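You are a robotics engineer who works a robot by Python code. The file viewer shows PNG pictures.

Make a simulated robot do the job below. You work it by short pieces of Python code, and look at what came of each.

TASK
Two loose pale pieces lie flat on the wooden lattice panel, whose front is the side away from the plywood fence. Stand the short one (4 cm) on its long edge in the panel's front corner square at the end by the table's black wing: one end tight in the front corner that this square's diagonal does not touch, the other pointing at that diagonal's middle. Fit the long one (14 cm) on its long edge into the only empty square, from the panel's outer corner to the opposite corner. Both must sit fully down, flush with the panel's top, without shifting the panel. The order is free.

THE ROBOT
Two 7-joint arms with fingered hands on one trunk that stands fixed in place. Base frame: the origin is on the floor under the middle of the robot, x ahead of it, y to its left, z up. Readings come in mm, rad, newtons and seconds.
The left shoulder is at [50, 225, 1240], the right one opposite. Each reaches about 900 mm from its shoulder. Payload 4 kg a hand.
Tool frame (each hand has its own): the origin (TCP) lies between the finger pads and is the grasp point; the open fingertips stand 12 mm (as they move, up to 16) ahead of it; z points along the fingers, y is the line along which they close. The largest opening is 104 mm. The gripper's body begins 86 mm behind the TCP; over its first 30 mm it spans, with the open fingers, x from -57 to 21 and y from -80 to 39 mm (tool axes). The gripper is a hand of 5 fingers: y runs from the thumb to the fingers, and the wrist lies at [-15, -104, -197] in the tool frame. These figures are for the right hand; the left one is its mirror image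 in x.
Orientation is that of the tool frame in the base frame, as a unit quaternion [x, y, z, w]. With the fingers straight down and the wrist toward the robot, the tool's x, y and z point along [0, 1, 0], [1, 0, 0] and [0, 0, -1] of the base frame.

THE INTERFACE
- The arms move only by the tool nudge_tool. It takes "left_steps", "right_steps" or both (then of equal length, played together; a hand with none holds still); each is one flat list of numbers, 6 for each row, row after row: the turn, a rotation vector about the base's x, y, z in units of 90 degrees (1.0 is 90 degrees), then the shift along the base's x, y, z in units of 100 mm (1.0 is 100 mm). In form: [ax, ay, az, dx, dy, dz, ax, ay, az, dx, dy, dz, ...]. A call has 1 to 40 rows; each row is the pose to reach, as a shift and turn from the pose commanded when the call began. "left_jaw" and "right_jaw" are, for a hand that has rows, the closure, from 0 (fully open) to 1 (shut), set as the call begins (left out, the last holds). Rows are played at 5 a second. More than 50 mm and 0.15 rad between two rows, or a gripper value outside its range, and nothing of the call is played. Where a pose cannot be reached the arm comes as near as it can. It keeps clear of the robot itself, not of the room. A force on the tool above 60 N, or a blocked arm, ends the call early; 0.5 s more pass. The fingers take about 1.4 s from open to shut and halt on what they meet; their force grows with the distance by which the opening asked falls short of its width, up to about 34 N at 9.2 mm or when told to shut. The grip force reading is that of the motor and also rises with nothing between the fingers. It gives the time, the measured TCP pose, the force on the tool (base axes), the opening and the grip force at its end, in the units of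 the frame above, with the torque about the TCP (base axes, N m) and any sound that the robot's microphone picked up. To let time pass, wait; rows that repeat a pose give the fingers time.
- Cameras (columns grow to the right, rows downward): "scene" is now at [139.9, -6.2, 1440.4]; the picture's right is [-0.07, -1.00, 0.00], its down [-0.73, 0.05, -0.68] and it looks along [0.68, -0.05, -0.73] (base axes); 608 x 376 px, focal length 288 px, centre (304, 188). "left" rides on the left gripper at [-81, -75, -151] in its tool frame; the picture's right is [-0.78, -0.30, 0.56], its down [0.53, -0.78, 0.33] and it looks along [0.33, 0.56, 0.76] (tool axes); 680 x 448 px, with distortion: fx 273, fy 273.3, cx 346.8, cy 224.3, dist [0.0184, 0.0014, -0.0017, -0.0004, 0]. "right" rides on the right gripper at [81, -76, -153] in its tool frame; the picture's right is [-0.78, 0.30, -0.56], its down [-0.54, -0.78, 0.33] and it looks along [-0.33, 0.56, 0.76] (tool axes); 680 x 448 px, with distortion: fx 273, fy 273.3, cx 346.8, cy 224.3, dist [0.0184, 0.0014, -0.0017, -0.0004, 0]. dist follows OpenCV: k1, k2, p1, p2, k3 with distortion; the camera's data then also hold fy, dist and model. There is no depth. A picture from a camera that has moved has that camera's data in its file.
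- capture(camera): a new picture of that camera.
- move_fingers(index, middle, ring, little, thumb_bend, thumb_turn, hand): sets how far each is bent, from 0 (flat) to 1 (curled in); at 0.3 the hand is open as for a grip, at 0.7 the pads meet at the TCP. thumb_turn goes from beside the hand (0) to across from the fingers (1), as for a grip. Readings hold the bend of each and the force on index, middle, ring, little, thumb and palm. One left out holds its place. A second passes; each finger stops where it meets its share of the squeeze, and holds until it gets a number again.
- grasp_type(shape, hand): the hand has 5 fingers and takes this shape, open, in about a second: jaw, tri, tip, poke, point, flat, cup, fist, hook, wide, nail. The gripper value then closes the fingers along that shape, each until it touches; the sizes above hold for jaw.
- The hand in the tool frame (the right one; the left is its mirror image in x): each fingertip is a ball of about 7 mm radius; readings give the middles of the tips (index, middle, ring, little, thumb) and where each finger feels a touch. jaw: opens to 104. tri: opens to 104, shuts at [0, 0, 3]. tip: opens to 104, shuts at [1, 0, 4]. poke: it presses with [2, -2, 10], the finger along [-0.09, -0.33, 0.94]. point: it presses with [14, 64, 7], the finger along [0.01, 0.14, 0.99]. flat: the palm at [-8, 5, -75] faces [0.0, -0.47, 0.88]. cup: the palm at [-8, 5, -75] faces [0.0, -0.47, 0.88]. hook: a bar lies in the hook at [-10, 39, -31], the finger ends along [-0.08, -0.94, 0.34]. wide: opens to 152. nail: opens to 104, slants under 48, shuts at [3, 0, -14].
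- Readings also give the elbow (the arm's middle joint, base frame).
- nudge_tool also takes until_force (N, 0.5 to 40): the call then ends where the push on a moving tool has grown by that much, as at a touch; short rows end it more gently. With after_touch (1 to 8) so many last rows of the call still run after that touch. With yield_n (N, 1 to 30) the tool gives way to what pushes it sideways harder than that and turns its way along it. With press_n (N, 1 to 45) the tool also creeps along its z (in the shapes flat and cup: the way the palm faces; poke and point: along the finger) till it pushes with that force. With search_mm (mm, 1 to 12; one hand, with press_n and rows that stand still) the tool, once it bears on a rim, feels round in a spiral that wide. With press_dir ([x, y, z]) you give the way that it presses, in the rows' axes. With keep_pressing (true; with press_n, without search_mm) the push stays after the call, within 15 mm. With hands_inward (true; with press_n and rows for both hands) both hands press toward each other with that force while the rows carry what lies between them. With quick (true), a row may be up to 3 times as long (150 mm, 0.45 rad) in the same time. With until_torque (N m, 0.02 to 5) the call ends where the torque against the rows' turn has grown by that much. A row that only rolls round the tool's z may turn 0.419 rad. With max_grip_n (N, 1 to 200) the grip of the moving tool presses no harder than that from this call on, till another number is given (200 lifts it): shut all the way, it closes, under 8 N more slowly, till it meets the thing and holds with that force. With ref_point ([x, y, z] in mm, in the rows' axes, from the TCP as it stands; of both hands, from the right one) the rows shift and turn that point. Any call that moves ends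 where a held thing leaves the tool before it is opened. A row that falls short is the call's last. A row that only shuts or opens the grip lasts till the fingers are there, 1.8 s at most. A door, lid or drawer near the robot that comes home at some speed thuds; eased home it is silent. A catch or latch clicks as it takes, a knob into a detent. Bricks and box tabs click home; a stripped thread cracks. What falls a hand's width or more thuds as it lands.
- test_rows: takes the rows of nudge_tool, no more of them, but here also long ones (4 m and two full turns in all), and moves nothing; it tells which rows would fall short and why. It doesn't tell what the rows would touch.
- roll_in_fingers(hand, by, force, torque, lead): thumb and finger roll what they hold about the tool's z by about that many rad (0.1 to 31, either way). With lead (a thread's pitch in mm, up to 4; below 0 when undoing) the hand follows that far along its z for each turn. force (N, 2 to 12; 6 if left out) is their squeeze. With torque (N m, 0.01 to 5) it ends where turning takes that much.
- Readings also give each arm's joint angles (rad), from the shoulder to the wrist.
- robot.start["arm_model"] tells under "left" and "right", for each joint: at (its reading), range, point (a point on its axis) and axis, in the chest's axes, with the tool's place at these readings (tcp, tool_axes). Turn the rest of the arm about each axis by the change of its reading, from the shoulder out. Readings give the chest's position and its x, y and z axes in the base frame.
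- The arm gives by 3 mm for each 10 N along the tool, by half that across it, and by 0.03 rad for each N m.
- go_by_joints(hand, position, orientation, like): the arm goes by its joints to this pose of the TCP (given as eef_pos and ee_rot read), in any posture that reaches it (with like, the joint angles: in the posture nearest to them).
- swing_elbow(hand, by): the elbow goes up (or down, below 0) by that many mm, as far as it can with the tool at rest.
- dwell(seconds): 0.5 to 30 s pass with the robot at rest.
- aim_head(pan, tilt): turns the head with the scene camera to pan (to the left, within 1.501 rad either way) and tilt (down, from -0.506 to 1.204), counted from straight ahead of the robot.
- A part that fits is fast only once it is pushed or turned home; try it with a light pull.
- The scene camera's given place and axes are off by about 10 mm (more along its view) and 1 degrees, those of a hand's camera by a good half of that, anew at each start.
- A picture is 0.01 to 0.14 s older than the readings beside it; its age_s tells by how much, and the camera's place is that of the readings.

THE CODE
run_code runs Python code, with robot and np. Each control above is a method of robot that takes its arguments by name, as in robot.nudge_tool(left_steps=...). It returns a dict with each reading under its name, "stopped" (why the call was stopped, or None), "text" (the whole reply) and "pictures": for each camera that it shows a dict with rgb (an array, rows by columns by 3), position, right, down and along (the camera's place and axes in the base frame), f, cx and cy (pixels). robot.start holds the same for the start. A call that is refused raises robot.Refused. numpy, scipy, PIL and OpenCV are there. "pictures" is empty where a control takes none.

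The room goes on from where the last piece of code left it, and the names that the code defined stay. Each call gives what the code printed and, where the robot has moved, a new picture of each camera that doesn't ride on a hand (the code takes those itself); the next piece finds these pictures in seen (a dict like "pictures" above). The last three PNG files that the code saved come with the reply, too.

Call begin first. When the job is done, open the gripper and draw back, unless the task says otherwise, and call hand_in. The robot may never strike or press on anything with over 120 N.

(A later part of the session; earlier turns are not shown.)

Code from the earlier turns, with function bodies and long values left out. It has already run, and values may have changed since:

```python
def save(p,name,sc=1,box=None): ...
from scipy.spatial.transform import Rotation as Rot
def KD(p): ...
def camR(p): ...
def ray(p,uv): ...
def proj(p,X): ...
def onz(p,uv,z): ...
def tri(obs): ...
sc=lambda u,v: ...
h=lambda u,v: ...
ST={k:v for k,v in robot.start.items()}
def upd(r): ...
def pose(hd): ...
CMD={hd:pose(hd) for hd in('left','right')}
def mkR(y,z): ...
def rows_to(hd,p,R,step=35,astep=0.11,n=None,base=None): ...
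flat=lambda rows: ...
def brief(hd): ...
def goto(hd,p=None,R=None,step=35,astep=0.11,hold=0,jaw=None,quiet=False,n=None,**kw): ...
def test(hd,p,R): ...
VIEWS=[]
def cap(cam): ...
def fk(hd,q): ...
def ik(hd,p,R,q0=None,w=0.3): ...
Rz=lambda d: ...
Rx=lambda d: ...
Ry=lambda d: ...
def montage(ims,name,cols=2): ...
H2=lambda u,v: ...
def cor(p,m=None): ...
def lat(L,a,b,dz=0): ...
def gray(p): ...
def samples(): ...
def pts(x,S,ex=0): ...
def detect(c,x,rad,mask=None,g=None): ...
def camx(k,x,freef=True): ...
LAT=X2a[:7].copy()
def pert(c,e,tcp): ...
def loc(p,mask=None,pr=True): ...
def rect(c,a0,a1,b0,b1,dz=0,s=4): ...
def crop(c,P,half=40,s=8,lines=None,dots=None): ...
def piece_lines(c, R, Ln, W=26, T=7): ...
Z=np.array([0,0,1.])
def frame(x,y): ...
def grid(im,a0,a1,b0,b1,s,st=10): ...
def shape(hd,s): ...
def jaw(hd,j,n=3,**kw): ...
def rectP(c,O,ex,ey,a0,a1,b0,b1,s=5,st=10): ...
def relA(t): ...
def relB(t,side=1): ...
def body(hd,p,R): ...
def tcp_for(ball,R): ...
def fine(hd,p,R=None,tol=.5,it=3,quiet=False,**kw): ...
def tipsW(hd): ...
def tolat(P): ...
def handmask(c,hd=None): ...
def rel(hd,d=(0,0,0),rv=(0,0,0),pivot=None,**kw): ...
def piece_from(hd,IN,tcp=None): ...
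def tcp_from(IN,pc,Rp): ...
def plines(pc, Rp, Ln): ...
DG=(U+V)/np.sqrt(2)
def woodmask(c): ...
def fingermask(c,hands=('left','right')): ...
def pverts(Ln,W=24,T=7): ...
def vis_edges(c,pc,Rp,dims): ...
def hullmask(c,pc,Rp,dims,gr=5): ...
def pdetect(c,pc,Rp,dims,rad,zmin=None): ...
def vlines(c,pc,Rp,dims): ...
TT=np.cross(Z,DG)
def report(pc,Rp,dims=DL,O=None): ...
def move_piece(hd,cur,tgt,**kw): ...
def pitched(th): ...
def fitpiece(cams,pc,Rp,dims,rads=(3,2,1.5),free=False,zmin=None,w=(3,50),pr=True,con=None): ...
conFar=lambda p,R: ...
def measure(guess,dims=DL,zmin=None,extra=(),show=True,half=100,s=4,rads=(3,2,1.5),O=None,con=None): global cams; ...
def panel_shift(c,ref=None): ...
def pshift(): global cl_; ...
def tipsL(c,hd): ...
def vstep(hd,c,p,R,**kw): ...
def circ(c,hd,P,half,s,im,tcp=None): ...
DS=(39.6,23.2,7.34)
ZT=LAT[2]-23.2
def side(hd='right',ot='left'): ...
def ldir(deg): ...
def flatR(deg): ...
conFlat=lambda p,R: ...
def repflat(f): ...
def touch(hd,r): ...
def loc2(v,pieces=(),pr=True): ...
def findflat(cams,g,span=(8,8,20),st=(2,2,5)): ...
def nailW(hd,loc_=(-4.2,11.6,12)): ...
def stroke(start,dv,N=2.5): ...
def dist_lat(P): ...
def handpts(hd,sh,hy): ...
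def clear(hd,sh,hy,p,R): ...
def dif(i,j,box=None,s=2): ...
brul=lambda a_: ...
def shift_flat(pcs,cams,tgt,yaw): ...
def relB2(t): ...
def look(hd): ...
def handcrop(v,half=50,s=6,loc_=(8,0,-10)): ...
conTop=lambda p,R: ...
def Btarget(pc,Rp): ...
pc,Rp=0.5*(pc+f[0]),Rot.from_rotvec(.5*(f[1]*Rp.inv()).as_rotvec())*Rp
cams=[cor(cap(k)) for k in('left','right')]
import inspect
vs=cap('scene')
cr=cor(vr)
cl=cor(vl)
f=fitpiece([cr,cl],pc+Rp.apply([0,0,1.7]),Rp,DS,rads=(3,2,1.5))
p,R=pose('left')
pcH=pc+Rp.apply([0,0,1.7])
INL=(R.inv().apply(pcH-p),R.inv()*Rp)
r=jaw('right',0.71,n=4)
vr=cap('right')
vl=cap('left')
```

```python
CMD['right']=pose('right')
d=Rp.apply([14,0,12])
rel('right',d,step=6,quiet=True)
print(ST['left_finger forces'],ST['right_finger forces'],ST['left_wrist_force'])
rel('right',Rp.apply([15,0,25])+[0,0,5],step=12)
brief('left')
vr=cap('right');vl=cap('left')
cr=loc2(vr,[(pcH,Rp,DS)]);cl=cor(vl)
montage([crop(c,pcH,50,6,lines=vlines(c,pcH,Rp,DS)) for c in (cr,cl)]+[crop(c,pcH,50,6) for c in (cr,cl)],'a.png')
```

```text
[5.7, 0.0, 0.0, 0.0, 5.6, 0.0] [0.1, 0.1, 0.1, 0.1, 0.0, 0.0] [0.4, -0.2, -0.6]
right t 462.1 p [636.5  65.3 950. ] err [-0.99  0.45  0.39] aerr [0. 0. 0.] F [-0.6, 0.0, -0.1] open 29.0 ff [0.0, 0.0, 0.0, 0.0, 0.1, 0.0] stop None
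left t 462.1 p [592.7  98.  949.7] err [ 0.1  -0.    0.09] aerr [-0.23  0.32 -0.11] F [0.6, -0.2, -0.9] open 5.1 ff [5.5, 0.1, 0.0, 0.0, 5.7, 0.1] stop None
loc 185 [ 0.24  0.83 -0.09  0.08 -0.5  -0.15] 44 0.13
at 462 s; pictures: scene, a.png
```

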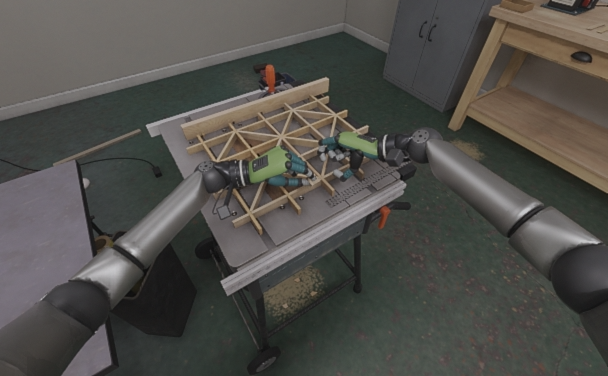

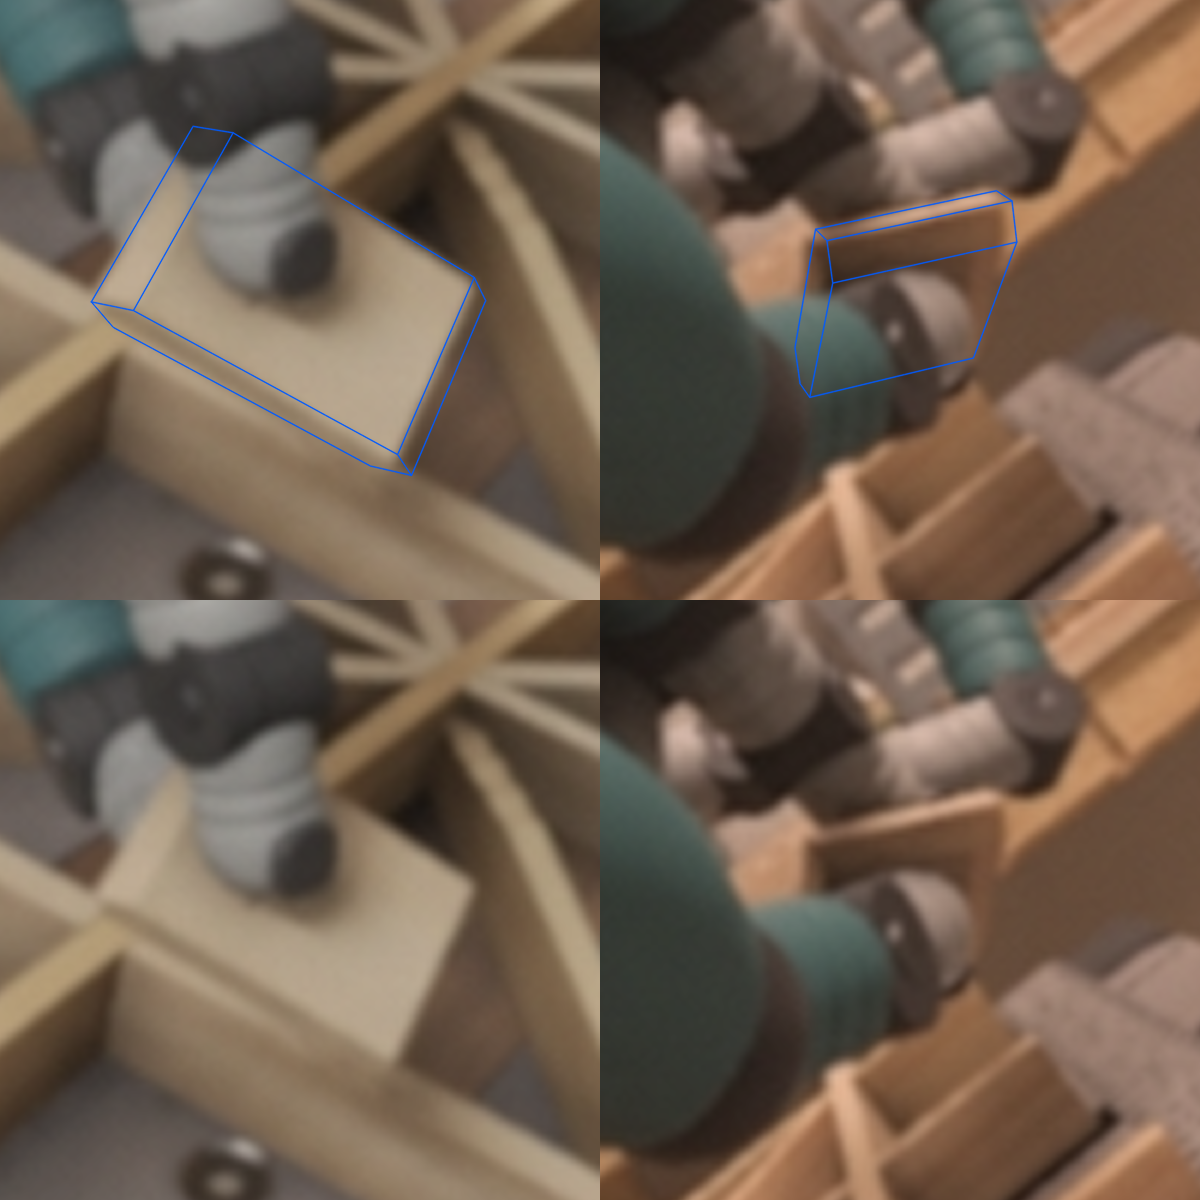

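```python
f=fitpiece([cr,cl],pcH,Rp,DS,rads=(2,1.5,1.2))
montage([crop(c,f[0],50,6,lines=vlines(c,*f)) for c in (cr,cl)],'a.png')
print(f[1].inv().apply(tipsW('left')-f[0])[[0,4]])
p,R=pose('left')
print((R.inv()*f[1]).as_matrix())
RS=frame(DG,Z)
pS=lat(LAT,150,-48,0);pS[2]=ZT+11.6
pt,Rt_=tcp_from(INL,pS+[0,0,20],RS)
print(pS,pt,Rt_.as_matrix())
print(test('left',pt,Rt_))
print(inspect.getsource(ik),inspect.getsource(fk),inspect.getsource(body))
```

```text
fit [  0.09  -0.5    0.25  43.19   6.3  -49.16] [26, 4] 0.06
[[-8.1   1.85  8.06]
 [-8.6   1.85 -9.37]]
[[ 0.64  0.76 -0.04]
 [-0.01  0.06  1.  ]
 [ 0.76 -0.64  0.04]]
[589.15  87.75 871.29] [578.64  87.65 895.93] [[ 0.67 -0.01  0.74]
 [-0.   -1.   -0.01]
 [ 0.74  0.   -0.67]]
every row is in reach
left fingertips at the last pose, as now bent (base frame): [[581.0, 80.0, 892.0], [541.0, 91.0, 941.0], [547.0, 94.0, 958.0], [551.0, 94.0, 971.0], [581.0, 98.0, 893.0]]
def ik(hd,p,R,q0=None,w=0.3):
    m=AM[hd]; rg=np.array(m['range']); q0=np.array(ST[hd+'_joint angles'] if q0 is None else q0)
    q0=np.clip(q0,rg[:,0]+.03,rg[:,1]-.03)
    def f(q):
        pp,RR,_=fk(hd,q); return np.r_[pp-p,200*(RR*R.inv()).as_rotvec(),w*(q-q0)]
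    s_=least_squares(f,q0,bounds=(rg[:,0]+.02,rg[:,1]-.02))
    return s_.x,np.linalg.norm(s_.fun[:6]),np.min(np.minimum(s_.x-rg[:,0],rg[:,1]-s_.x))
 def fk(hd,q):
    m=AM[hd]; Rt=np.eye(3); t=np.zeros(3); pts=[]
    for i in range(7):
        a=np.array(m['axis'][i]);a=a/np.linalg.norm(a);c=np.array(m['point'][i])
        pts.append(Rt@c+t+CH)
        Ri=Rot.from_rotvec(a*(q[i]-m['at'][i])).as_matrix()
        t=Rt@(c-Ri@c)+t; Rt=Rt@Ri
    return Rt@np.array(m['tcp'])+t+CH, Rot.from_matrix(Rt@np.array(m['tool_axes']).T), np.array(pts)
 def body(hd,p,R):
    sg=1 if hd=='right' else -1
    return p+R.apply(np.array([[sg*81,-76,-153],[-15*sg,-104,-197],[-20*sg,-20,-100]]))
at 462 s; pictures: scene, a.png
```

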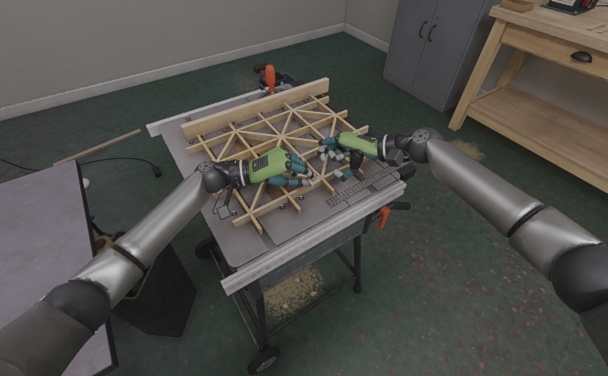

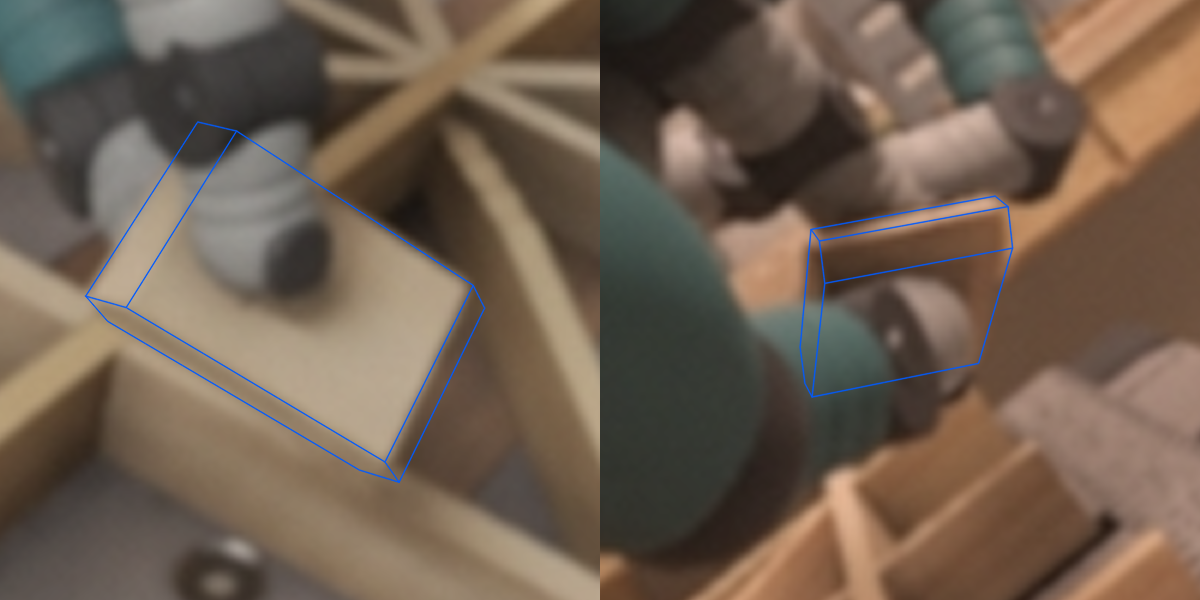

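```python
p,R=pose('left')
INL=(R.inv().apply(f[0]-p),R.inv()*f[1])
goto('right',np.array([650,-5,965.]),CMD['right'][1],step=25)
pt,Rt_=tcp_from(INL,pS+[0,0,50],RS)
CMD['left']=pose('left')
# path check
from scipy.spatial.transform import Slerp
sl=Slerp([0,1],Rot.concatenate([R,Rt_]))
for t_ in np.linspace(0,1,5):
    pp=p+(pt-p)*t_; print(pp.round(),body('left',pp,sl(t_)).round().tolist(),clear('left','tip',9,pp,sl(t_))[0])
print(test('left',pt,Rt_))
```

```text
right t 463.2 p [647.9  -3.5 965.6] err [-2.1  1.5  0.6] aerr [ 0.37  0.04 -0.05] F [-0.3, 0.0, -0.2] open 29.0 ff [0.0, 0.0, 0.0, 0.1, 0.1, 0.0] stop None
[593.  98. 950.] [[460.0, 232.0, 969.0], [534.0, 312.0, 977.0], [579.0, 192.0, 991.0]] 55.5
[589.  96. 944.] [[448.0, 218.0, 973.0], [516.0, 296.0, 1009.0], [565.0, 177.0, 1003.0]] 52.8
[585.  93. 938.] [[435.0, 202.0, 973.0], [492.0, 271.0, 1035.0], [548.0, 158.0, 1010.0]] 49.2
[582.  91. 932.] [[422.0, 185.0, 968.0], [466.0, 239.0, 1052.0], [531.0, 137.0, 1010.0]] 45.3
[578.  88. 926.] [[410.0, 168.0, 958.0], [439.0, 202.0, 1058.0], [515.0, 114.0, 1004.0]] 41.5
every row is in reach
left fingertips at the last pose, as now bent (base frame): [[580.0, 80.0, 923.0], [539.0, 94.0, 969.0], [544.0, 97.0, 986.0], [547.0, 98.0, 999.0], [580.0, 98.0, 923.0]]
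at 463 s; pictures: scene
```

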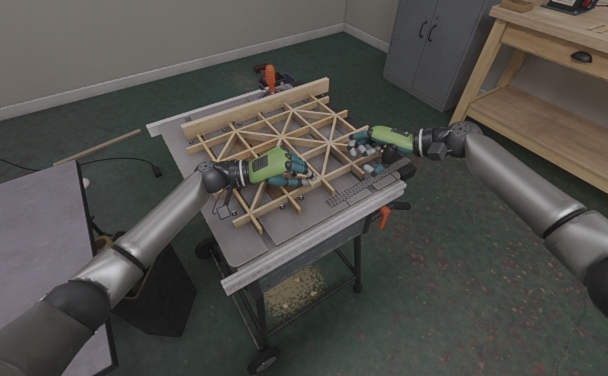

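```python
r=goto('left',pt,Rt_,step=10,astep=0.06)
print(r.get('left_touch'),r.get('heard'))
g=piece_from('left',INL)
g=measure(g,DS,half=50,s=6,rads=(2.5,1.5,1.2),O=pS)
save(VIEWS[-1],'r.png',2);save(VIEWS[-2],'l.png',2)
```

```text
left t 467.5 p [576.8  88.6 925.3] err [-1.39  0.24 -0.58] aerr [ 0.42 -0.08 -0.11] F [-0.4, 0.3, 0.7] open 5.1 ff [5.6, 0.0, 0.0, 0.0, 5.5, 0.0] stop None
[[-1.1, 4.4, 2.4], None, None, None, [-0.5, -2.9, 3.0]] None
loc 187 [-0.16 -0.82 -0.56 -0.84  0.54  0.46] 28 0.08
loc 188 [-0.77  0.03 -1.16 -0.12  0.22  0.18] 33 0.09
fit [ -0.02  -0.87   1.34  -3.07 -13.4   -0.64] [3, 10] 0.08
near bottom [18.57 -0.63 39.46] top [18.22 -0.74 62.66]
far bottom [-21.03  -0.53  38.88] top [-21.37  -0.63  62.07]
rot err (roll,pitch,yaw) deg [ -1.33  -0.4  179.85]
at 467 s; pictures: scene, a.png, r.png, l.png
```

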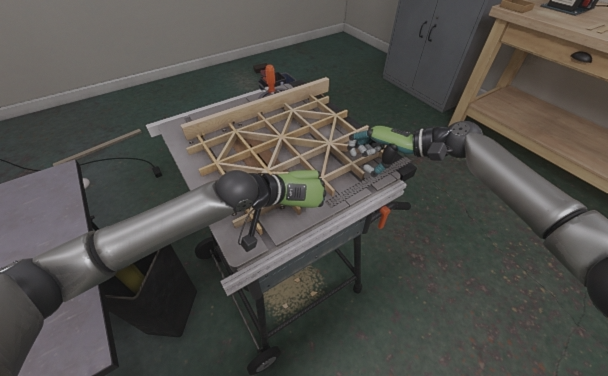

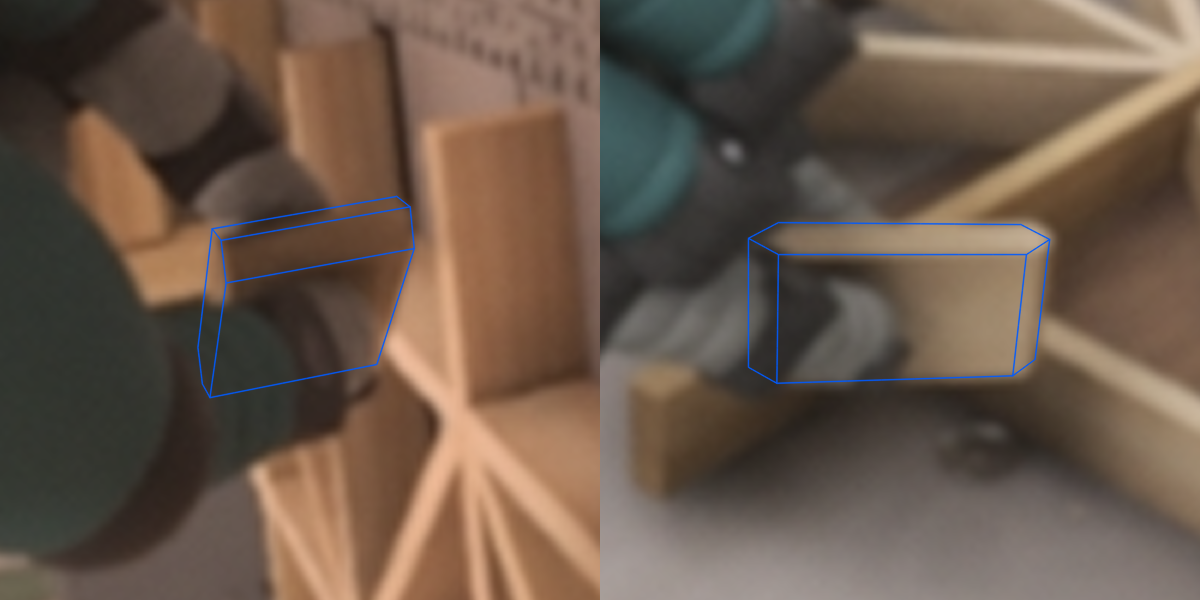

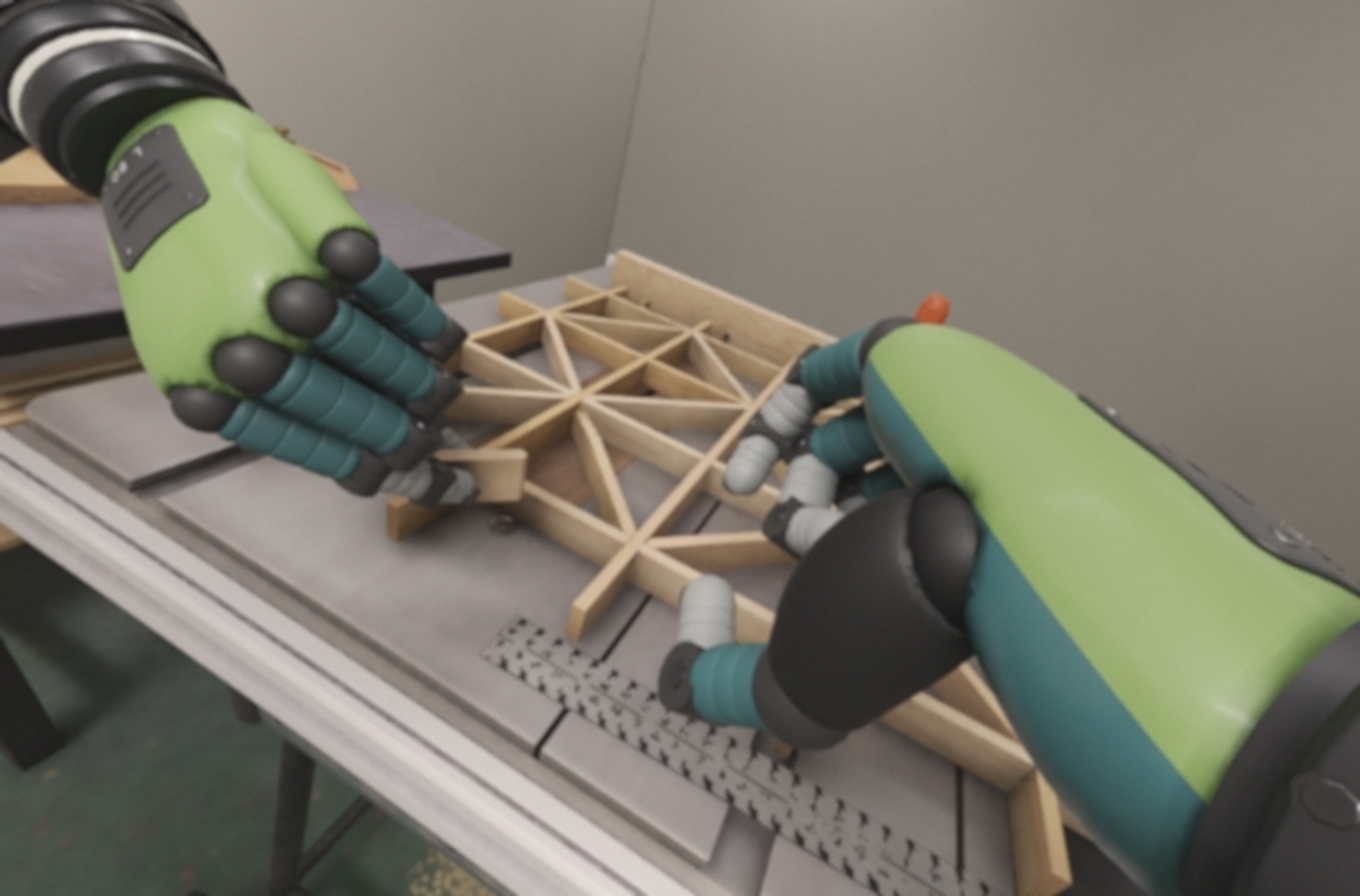

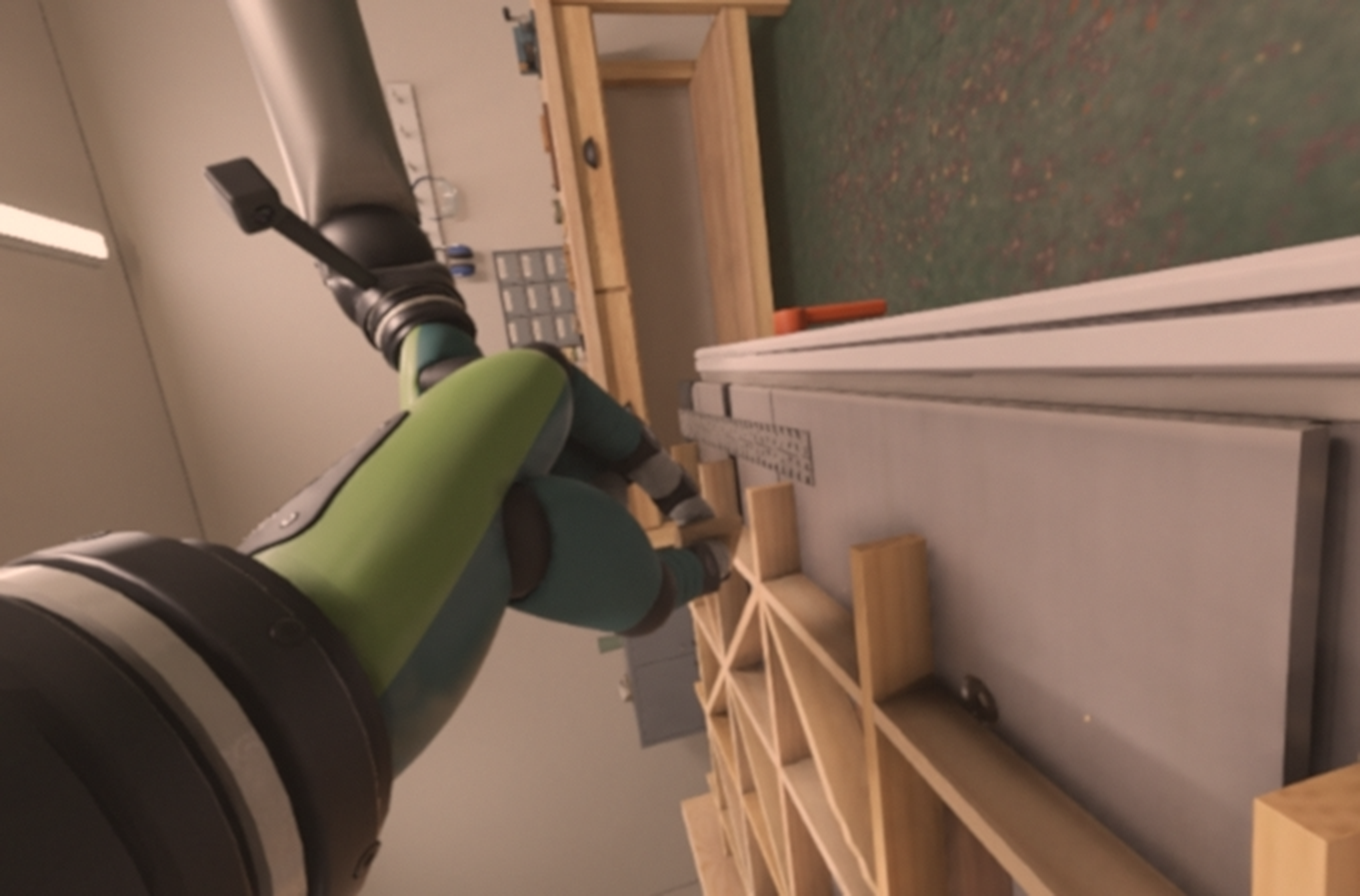

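```python
pS=lat(LAT,162,-48,0);pS[2]=ZT+11.6
pt,Rt_=tcp_from(INL,pS+[0,0,6],RS)
print(clear('left','tip',16,pt-[0,0,6],Rt_), tolat(body('left',pt-[0,0,6],Rt_)).round())
r=goto('left',pt+[0,0,25],Rt_,step=10,astep=0.06,quiet=True)
r=goto('left',pt,Rt_,step=6,astep=0.06)
g=piece_from('left',INL)
g=measure(g,DS,half=40,s=7,rads=(2.5,1.5,1.2),O=pS)
save(VIEWS[-2],'l.png',2)
```

```text
(np.float64(4.1), array([ -0., -27., -29.])) [[ -21. -119.   25.]
 [ -25.  -75.  125.]
 [  91.  -83.   71.]]
left t 470.0 p [587.2  80.7 881.7] err [ 0.59  0.89 -0.18] aerr [ 0.42 -0.08 -0.11] F [0.5, 0.0, -0.1] open 5.1 ff [5.5, 0.0, 0.0, 0.0, 5.6, 0.1] stop None
few edges
loc 190 [-0.71  0.08 -1.25 -0.06  0.26  0.16] 35 0.12
fit [  0.1   -0.23   0.01 -22.62  -0.29  24.31] [1, 11] 0.04
near bottom [20.5   0.94 -5.72] top [20.46  1.29 17.48]
far bottom [-19.09   0.05  -5.78] top [-19.13   0.4   17.41]
rot err (roll,pitch,yaw) deg [   0.16   -1.36 -178.71]
at 470 s; pictures: scene, a.png, l.png
```

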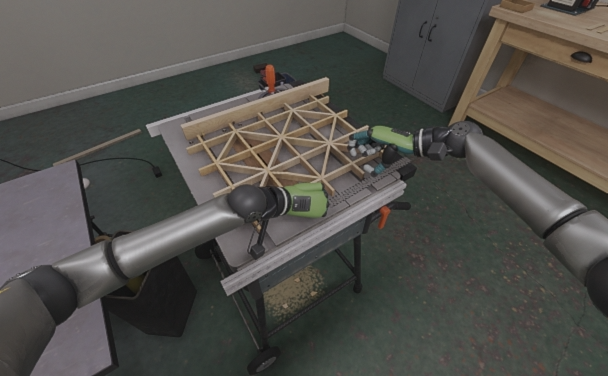

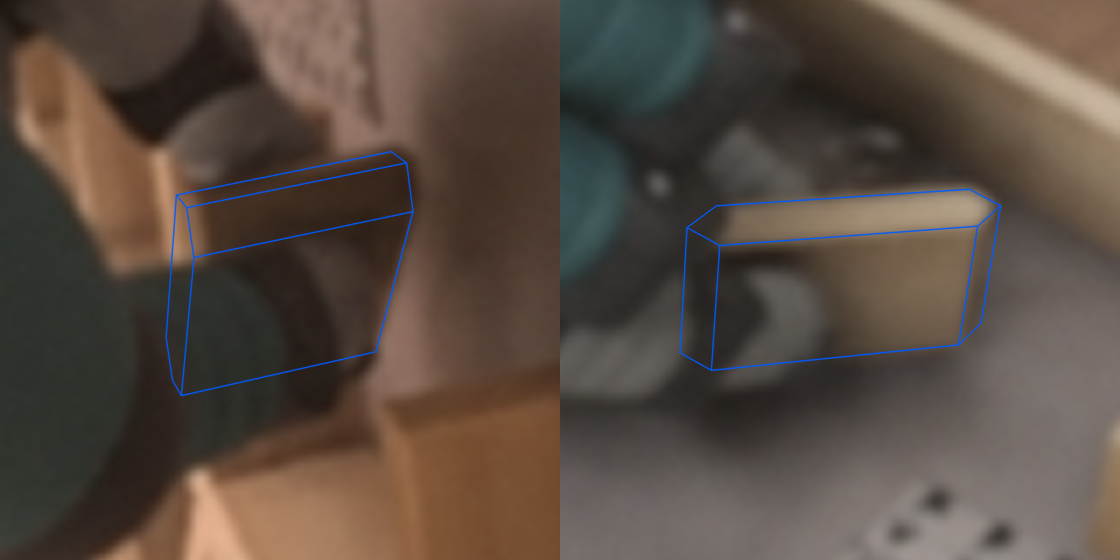

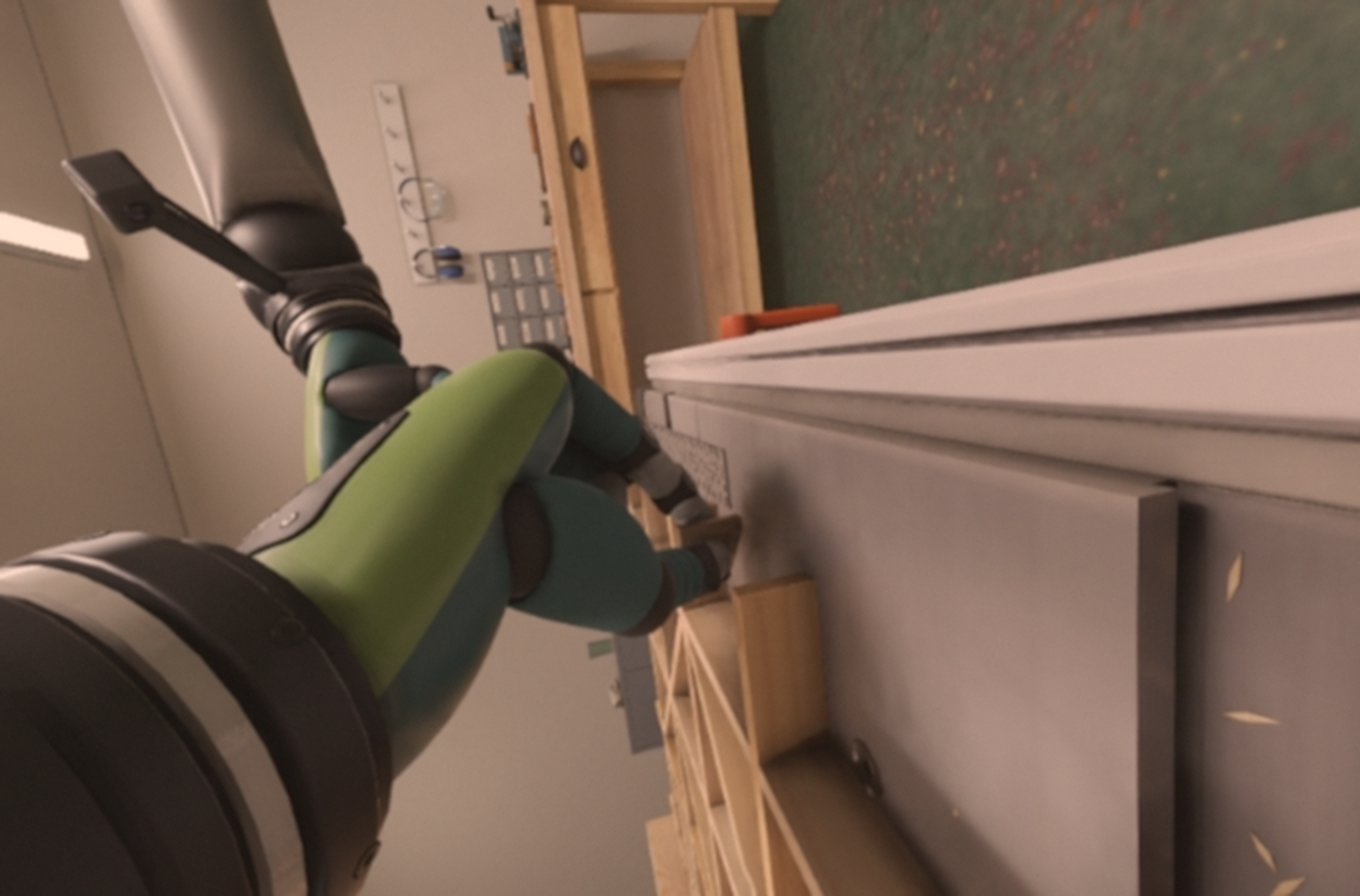

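```python
rel('left',[0,-4,-3],n=3,quiet=True)
r=rel('left',[0,0,-3.4],n=7,until_force=2.5,hold=2)
print(r.get('left_touch'),r.get('left_mean force'))
pS=pS+[0,-4,0]
g=measure(piece_from('left',INL),DS,half=40,s=7,rads=(2.5,1.5,1.2),O=pS)
r=upd(robot.dwell(seconds=1));print(r.get('left_mean force'),r.get('left_touch'),r['left_wrist_force'])
```

```text
left t 472.9 p [585.7  76.9 876.1] err [-0.91  1.09  0.62] aerr [ 0.37 -0.08 -0.01] F [-0.4, 0.3, 1.7] open 3.8 ff [5.6, 0.0, 0.0, 0.0, 5.4, 0.1] stop None
[[-0.6, 4.0, 4.0], None, None, None, [0.4, -2.9, 2.8]] [-0.16, -0.06, 1.53]
few edges
loc 192 [-0.73  0.02 -1.24 -0.11  0.22  0.27] 36 0.11
fit [ -1.2   -0.38  -0.73 -10.57   4.61  21.15] [0, 12] 0.05
near bottom [ 17.64   1.09 -12.16] top [17.72  1.18 11.03]
far bottom [-21.95   0.26 -12.03] top [-21.87   0.35  11.17]
rot err (roll,pitch,yaw) deg [  -0.29   -0.36 -178.8 ]
[0.29, -0.24, 1.81] [[-0.7, 4.0, 3.7], None, None, None, [0.4, -3.5, 2.9]] [-0.7, -0.5, 2.7]
at 474 s; pictures: scene, a.png
```

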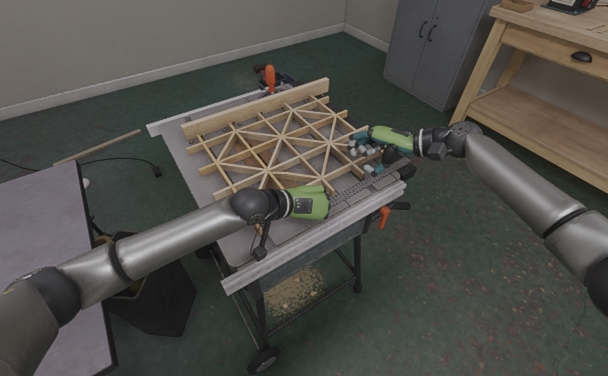

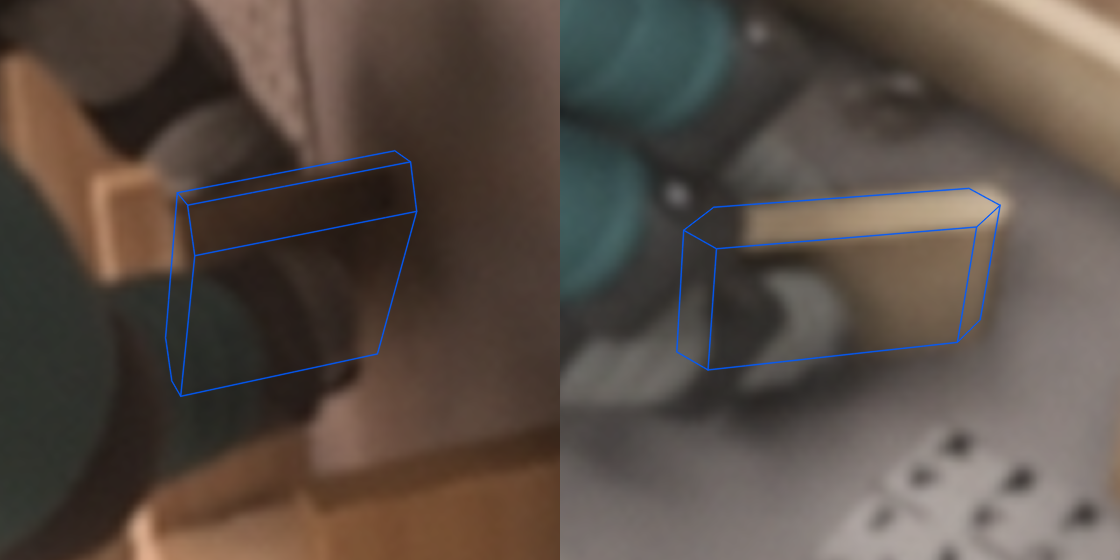

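```python
print(np.array(ST['left_fingertips'])[[0,4]])
r=jaw('left',0.87,n=4)
brief('left');print(np.array(ST['left_fingertips']),r.get('left_touch'),r.get('heard'))
g=measure(g,DS,half=40,s=7,rads=(2.5,1.5,1.2),O=pS)
print(g[1].inv().apply(tipsW('left')-g[0])[[0,4]])
```

```text
[[-0.6  8.4  4.3]
 [ 0.  -7.4  2.4]]
left t 475.8 p [585.8  77.  875.6] err [-0.81  1.19  0.12] aerr [ 0.37 -0.08 -0.01] F [-0.2, -0.5, 0.0] open 12.5 ff [0.1, 0.0, 0.1, 0.0, 0.0, 0.1] stop None
[[ -1.2  13.7   3.5]
 [  8.9  -4.  -48.1]
 [ 24.1  -7.4 -54.9]
 [ 36.6  -7.8 -62.6]
 [  0.  -13.7   3.1]] None None
few edges
loc 194 [-0.65  0.08 -1.25 -0.11  0.24  0.18] 35 0.1
fit [ 0.51  0.74 -0.65 30.65 27.84 38.94] [6, 11] 0.06
near bottom [ 17.78   2.96 -13.34] top [18.52  2.37  9.84]
far bottom [-21.73   0.57 -12.15] top [-20.99  -0.03  11.03]
rot err (roll,pitch,yaw) deg [  -2.73    2.35 -176.52]
[[ -9.24   3.08  13.01]
 [ -6.96   2.16 -14.31]]
at 476 s; pictures: scene, a.png
```

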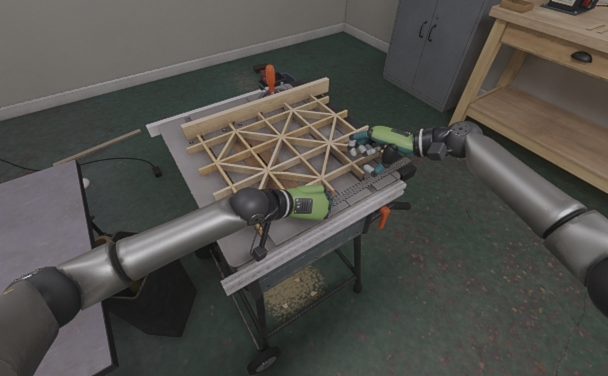

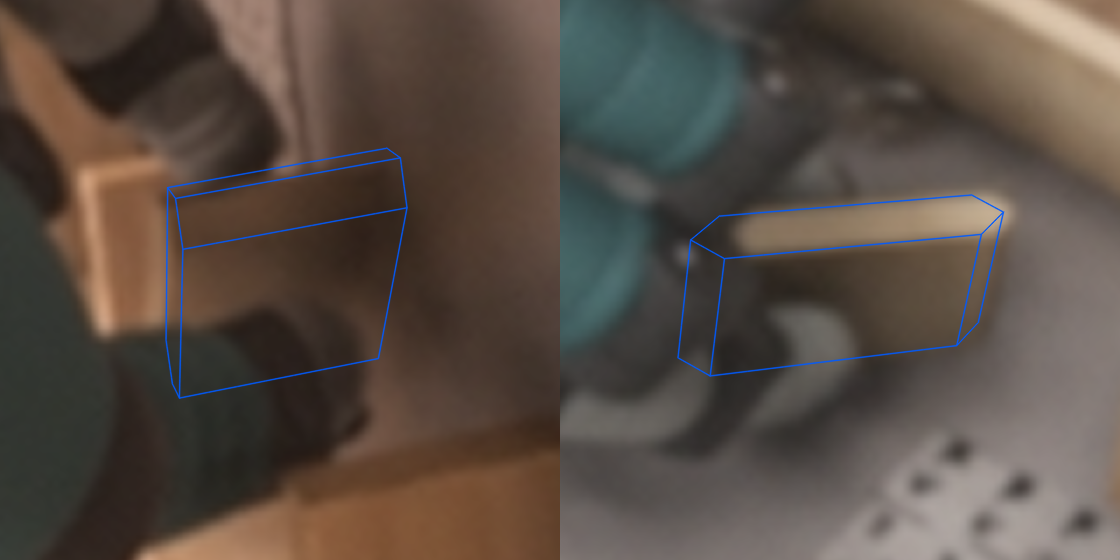

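```python
jaw('left',0.83,n=3)
rel('left',[0,0,22],n=6)
PC=lat(LAT,321.65,3.65)
def Rtilt(hd,t):
    t=np.radians(t);z=np.sin(t)*DG-np.cos(t)*Z
    return mkR(-TT if hd=='left' else TT,z)
for hd in('left','right'):
    for t in(20,24,28,31,34,37):
        R=Rtilt(hd,t);p=tcp_for(PC+33*DG+[0,0,-3],R)
        q,e,m=ik(hd,p,R); q2,e2,m2=ik(hd,p+[6,0,35],R)
        print(hd,t,round(e,1),round(m,2),q.round(2),'| up',round(e2,1),round(m2,2))
for t in(28,31,35):
  for hy in(9,12,13.7):
    print('tilt',t,'hy',hy)
    for dep in(1.5,3,4.5):
        R=Rtilt('left',t)
        print('  dep',dep,[float(clear('left','tip',hy,tcp_for(PC+s_*DG+[0,0,-dep],R),R)[0]) for s_ in(29,31,33,35,37,39)])
def stand_con(p_,R_):
    w=R_.apply([0,1,0]); return np.array([(p_[2]-ZT-11.6)*1.0,w[0]*30,w[1]*30])
g=measure((g[0]*[1,1,0]+[0,0,ZT+11.6],RS),DS,half=40,s=7,rads=(3,2,1.5),O=pS,con=stand_con)
```

```text
left t 478.4 p [585.5  76.3 897. ] err [-1.11  0.49 -0.48] aerr [ 0.37 -0.08 -0.01] F [-0.1, 0.2, -0.1] open 16.1 ff [0.0, 0.0, 0.0, 0.0, 0.0, 0.0] stop None
left 20 17.9 0.08 [ 1.27 -0.14 -0.65  0.12  1.27 -0.95 -1.76] | up 16.5 0.08
left 24 9.5 0.08 [ 1.26 -0.14 -0.56  0.12  1.2  -0.93 -1.81] | up 7.9 0.08
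left 28 1.3 0.08 [ 1.26 -0.15 -0.56  0.12  1.21 -0.89 -1.86] | up 0.0 0.18
left 31 0.0 0.34 [ 1.15 -0.06 -0.69  0.39  1.24 -0.88 -1.73] | up 0.0 0.36
left 34 0.0 0.39 [ 1.1  -0.01 -0.74  0.52  1.23 -0.84 -1.68] | up 0.0 0.41
left 37 0.0 0.43 [ 1.06  0.03 -0.78  0.61  1.23 -0.79 -1.66] | up 0.0 0.44
right 20 17.2 0.08 [ 1.3  -0.12 -1.27  0.12  1.89 -0.91 -1.74] | up 15.8 0.08
right 24 8.8 0.08 [ 1.29 -0.13 -1.22  0.12  1.85 -0.88 -1.79] | up 7.2 0.08
right 28 0.6 0.08 [ 1.29 -0.12 -1.29  0.12  1.94 -0.84 -1.84] | up 0.0 0.22
right 31 0.0 0.37 [ 1.25  0.01 -1.33  0.41  1.85 -0.74 -1.69] | up 0.0 0.42
right 34 0.0 0.47 [ 1.23  0.07 -1.34  0.53  1.8  -0.67 -1.63] | up 0.0 0.49
right 37 0.0 0.51 [ 1.21  0.11 -1.36  0.62  1.75 -0.6  -1.6 ] | up 0.0 0.53
tilt 28 hy 9
  dep 1.5 [2.2, 3.3, 4.3, 5.3, 6.4, 7.3]
  dep 3 [1.3, 2.2, 3.2, 4.3, 5.2, 6.3]
  dep 4.5 [0.1, 1.2, 2.2, 3.2, 4.2, 5.3]
tilt 28 hy 12
  dep 1.5 [0.8, 1.7, 2.7, 3.8, 4.8, 5.8]
  dep 3 [-0.3, 0.7, 1.7, 2.7, 3.8, 4.8]
  dep 4.5 [-1.3, -0.3, 0.6, 1.7, 2.7, 3.7]
tilt 28 hy 13.7
  dep 1.5 [-0.1, 0.9, 1.9, 2.9, 3.9, 4.9]
  dep 3 [-1.1, -0.2, 0.9, 1.9, 2.9, 3.9]
  dep 4.5 [-2.3, -1.1, -0.2, 0.8, 1.9, 2.8]
tilt 31 hy 9
  dep 1.5 [1.9, 2.9, 3.8, 4.8, 5.8, 6.8]
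  dep 3 [0.9, 1.8, 2.8, 3.8, 4.7, 5.7]
  dep 4.5 [-0.3, 0.7, 1.7, 2.6, 3.7, 4.8]
tilt 31 hy 12
  dep 1.5 [0.4, 1.4, 2.4, 3.4, 4.3, 5.4]
  dep 3 [-0.7, 0.3, 1.3, 2.2, 3.3, 4.2]
  dep 4.5 [-1.7, -0.8, 0.2, 1.3, 2.2, 3.1]
tilt 31 hy 13.7
  dep 1.5 [-0.4, 0.6, 1.5, 2.6, 3.5, 4.5]
  dep 3 [-1.5, -0.6, 0.5, 1.4, 2.4, 3.5]
  dep 4.5 [-2.6, -1.5, -0.6, 0.3, 1.4, 2.3]
tilt 35 hy 9
  dep 1.5 [1.4, 2.3, 3.2, 4.2, 5.1, 6.0]
  dep 3 [0.3, 1.1, 2.1, 3.0, 4.0, 5.0]
  dep 4.5 [-0.9, 0.1, 1.0, 1.9, 2.9, 4.0]
tilt 35 hy 12
  dep 1.5 [-0.0, 0.9, 1.9, 2.7, 3.7, 4.6]
  dep 3 [-1.2, -0.1, 0.7, 1.6, 2.6, 3.5]
  dep 4.5 [-2.2, -1.4, -0.4, 0.6, 1.4, 2.4]
tilt 35 hy 13.7
  dep 1.5 [-0.8, 0.1, 1.0, 2.0, 2.9, 3.8]
  dep 3 [-1.9, -1.0, 0.0, 0.8, 1.8, 2.7]
  dep 4.5 [-3.1, -2.0, -1.2, -0.3, 0.7, 1.6]
few edges
loc 196 [-0.72  0.09 -1.21 -0.07  0.24  0.23] 36 0.1
fit [ 2.27 -1.21 -0.01  0.67  1.09 33.09] [12, 11] 0.03
near bottom [ 20.45   0.94 -11.63] top [20.47  0.92 11.57]
far bottom [-19.13  -0.37 -11.59] top [-19.11  -0.39  11.61]
rot err (roll,pitch,yaw) deg [  -0.1     0.06 -178.1 ]
at 478 s; pictures: scene, a.png
```

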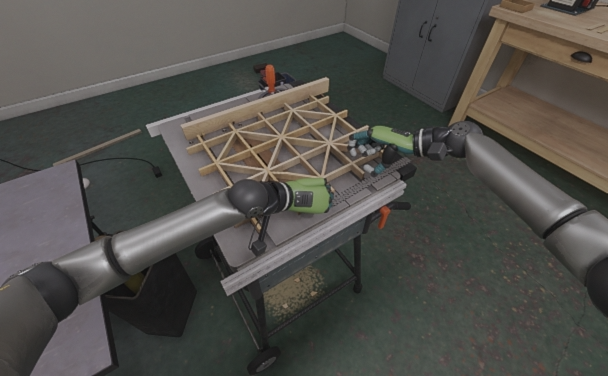

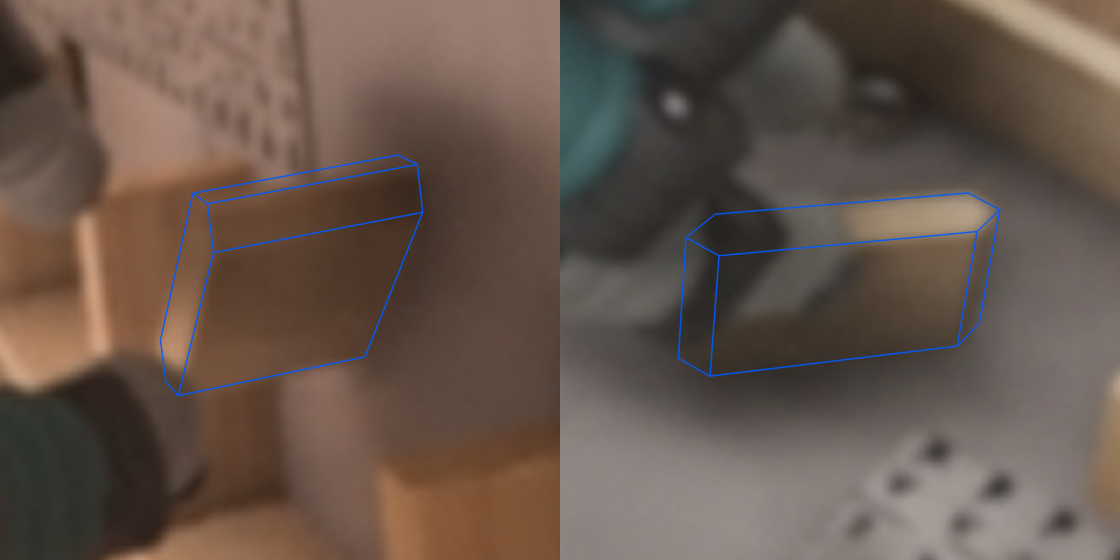

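```python
gS=g
yaw=np.degrees(np.arctan2(gS[1].apply([1,0,0])@TT,gS[1].apply([1,0,0])@DG));print(yaw)
RG=Rot.from_rotvec([0,0,np.radians(yaw)])*Rtilt('left',33)
ballG=gS[0]+gS[1].apply([12.3,7.7,0])
pG=tcp_for(ballG,RG)
print(test('left',pG+[0,0,18],RG))
goto('left',pG+[0,0,18],RG,step=8,astep=0.07)
def rep(g,cams,O=None):
    c=cams[0]
    for nm,tc in(('vis',c['tcp']),('enc',pose('left'))):
        P=tc[0]+tc[1].apply(np.array(ST['left_fingertips']))[[0,4]]
        q=g[1].inv().apply(P-g[0]); print(nm,'idx',q[0],'thumb',q[1],'mid',q.mean(0))
g=measure(gS,DS,half=40,s=7,rads=(2,1.5),O=pS,con=stand_con)
rep(g,cams)
save(VIEWS[-2],'l.png',2)
```

```text
1.896002492012051
every row is in reach
left fingertips at the last pose, as now bent (base frame): [[611.0, 60.0, 896.0], [590.0, 80.0, 944.0], [599.0, 83.0, 959.0], [605.0, 84.0, 972.0], [610.0, 92.0, 897.0]]
left t 479.7 p [609.1  76.1 900.6] err [0.51 0.37 0.61] aerr [ 0.34 -0.35 -0.17] F [-1.6, 1.0, -0.4] open 16.1 ff [0.0, 0.0, 0.0, 0.1, 0.1, 0.1] stop None
few edges
loc 198 [-0.38  0.28 -1.21  0.6   0.55 -0.34] 24 0.12
fit [  0.29   0.47  -0.12  -2.38  -1.93 -14.91] [30, 11] 0.11
near bottom [ 20.76   1.08 -11.72] top [20.75  1.12 11.48]
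far bottom [-18.83   0.36 -11.75] top [-18.85   0.4   11.45]
rot err (roll,pitch,yaw) deg [   0.07   -0.15 -178.96]
vis idx [13.09 25.44 16.54] thumb [ 12.1   26.6  -15.74] mid [12.6  26.02  0.4 ]
enc idx [13.09 25.44 16.54] thumb [ 12.1   26.6  -15.74] mid [12.6  26.02  0.4 ]
at 480 s; pictures: scene, a.png, l.png
```

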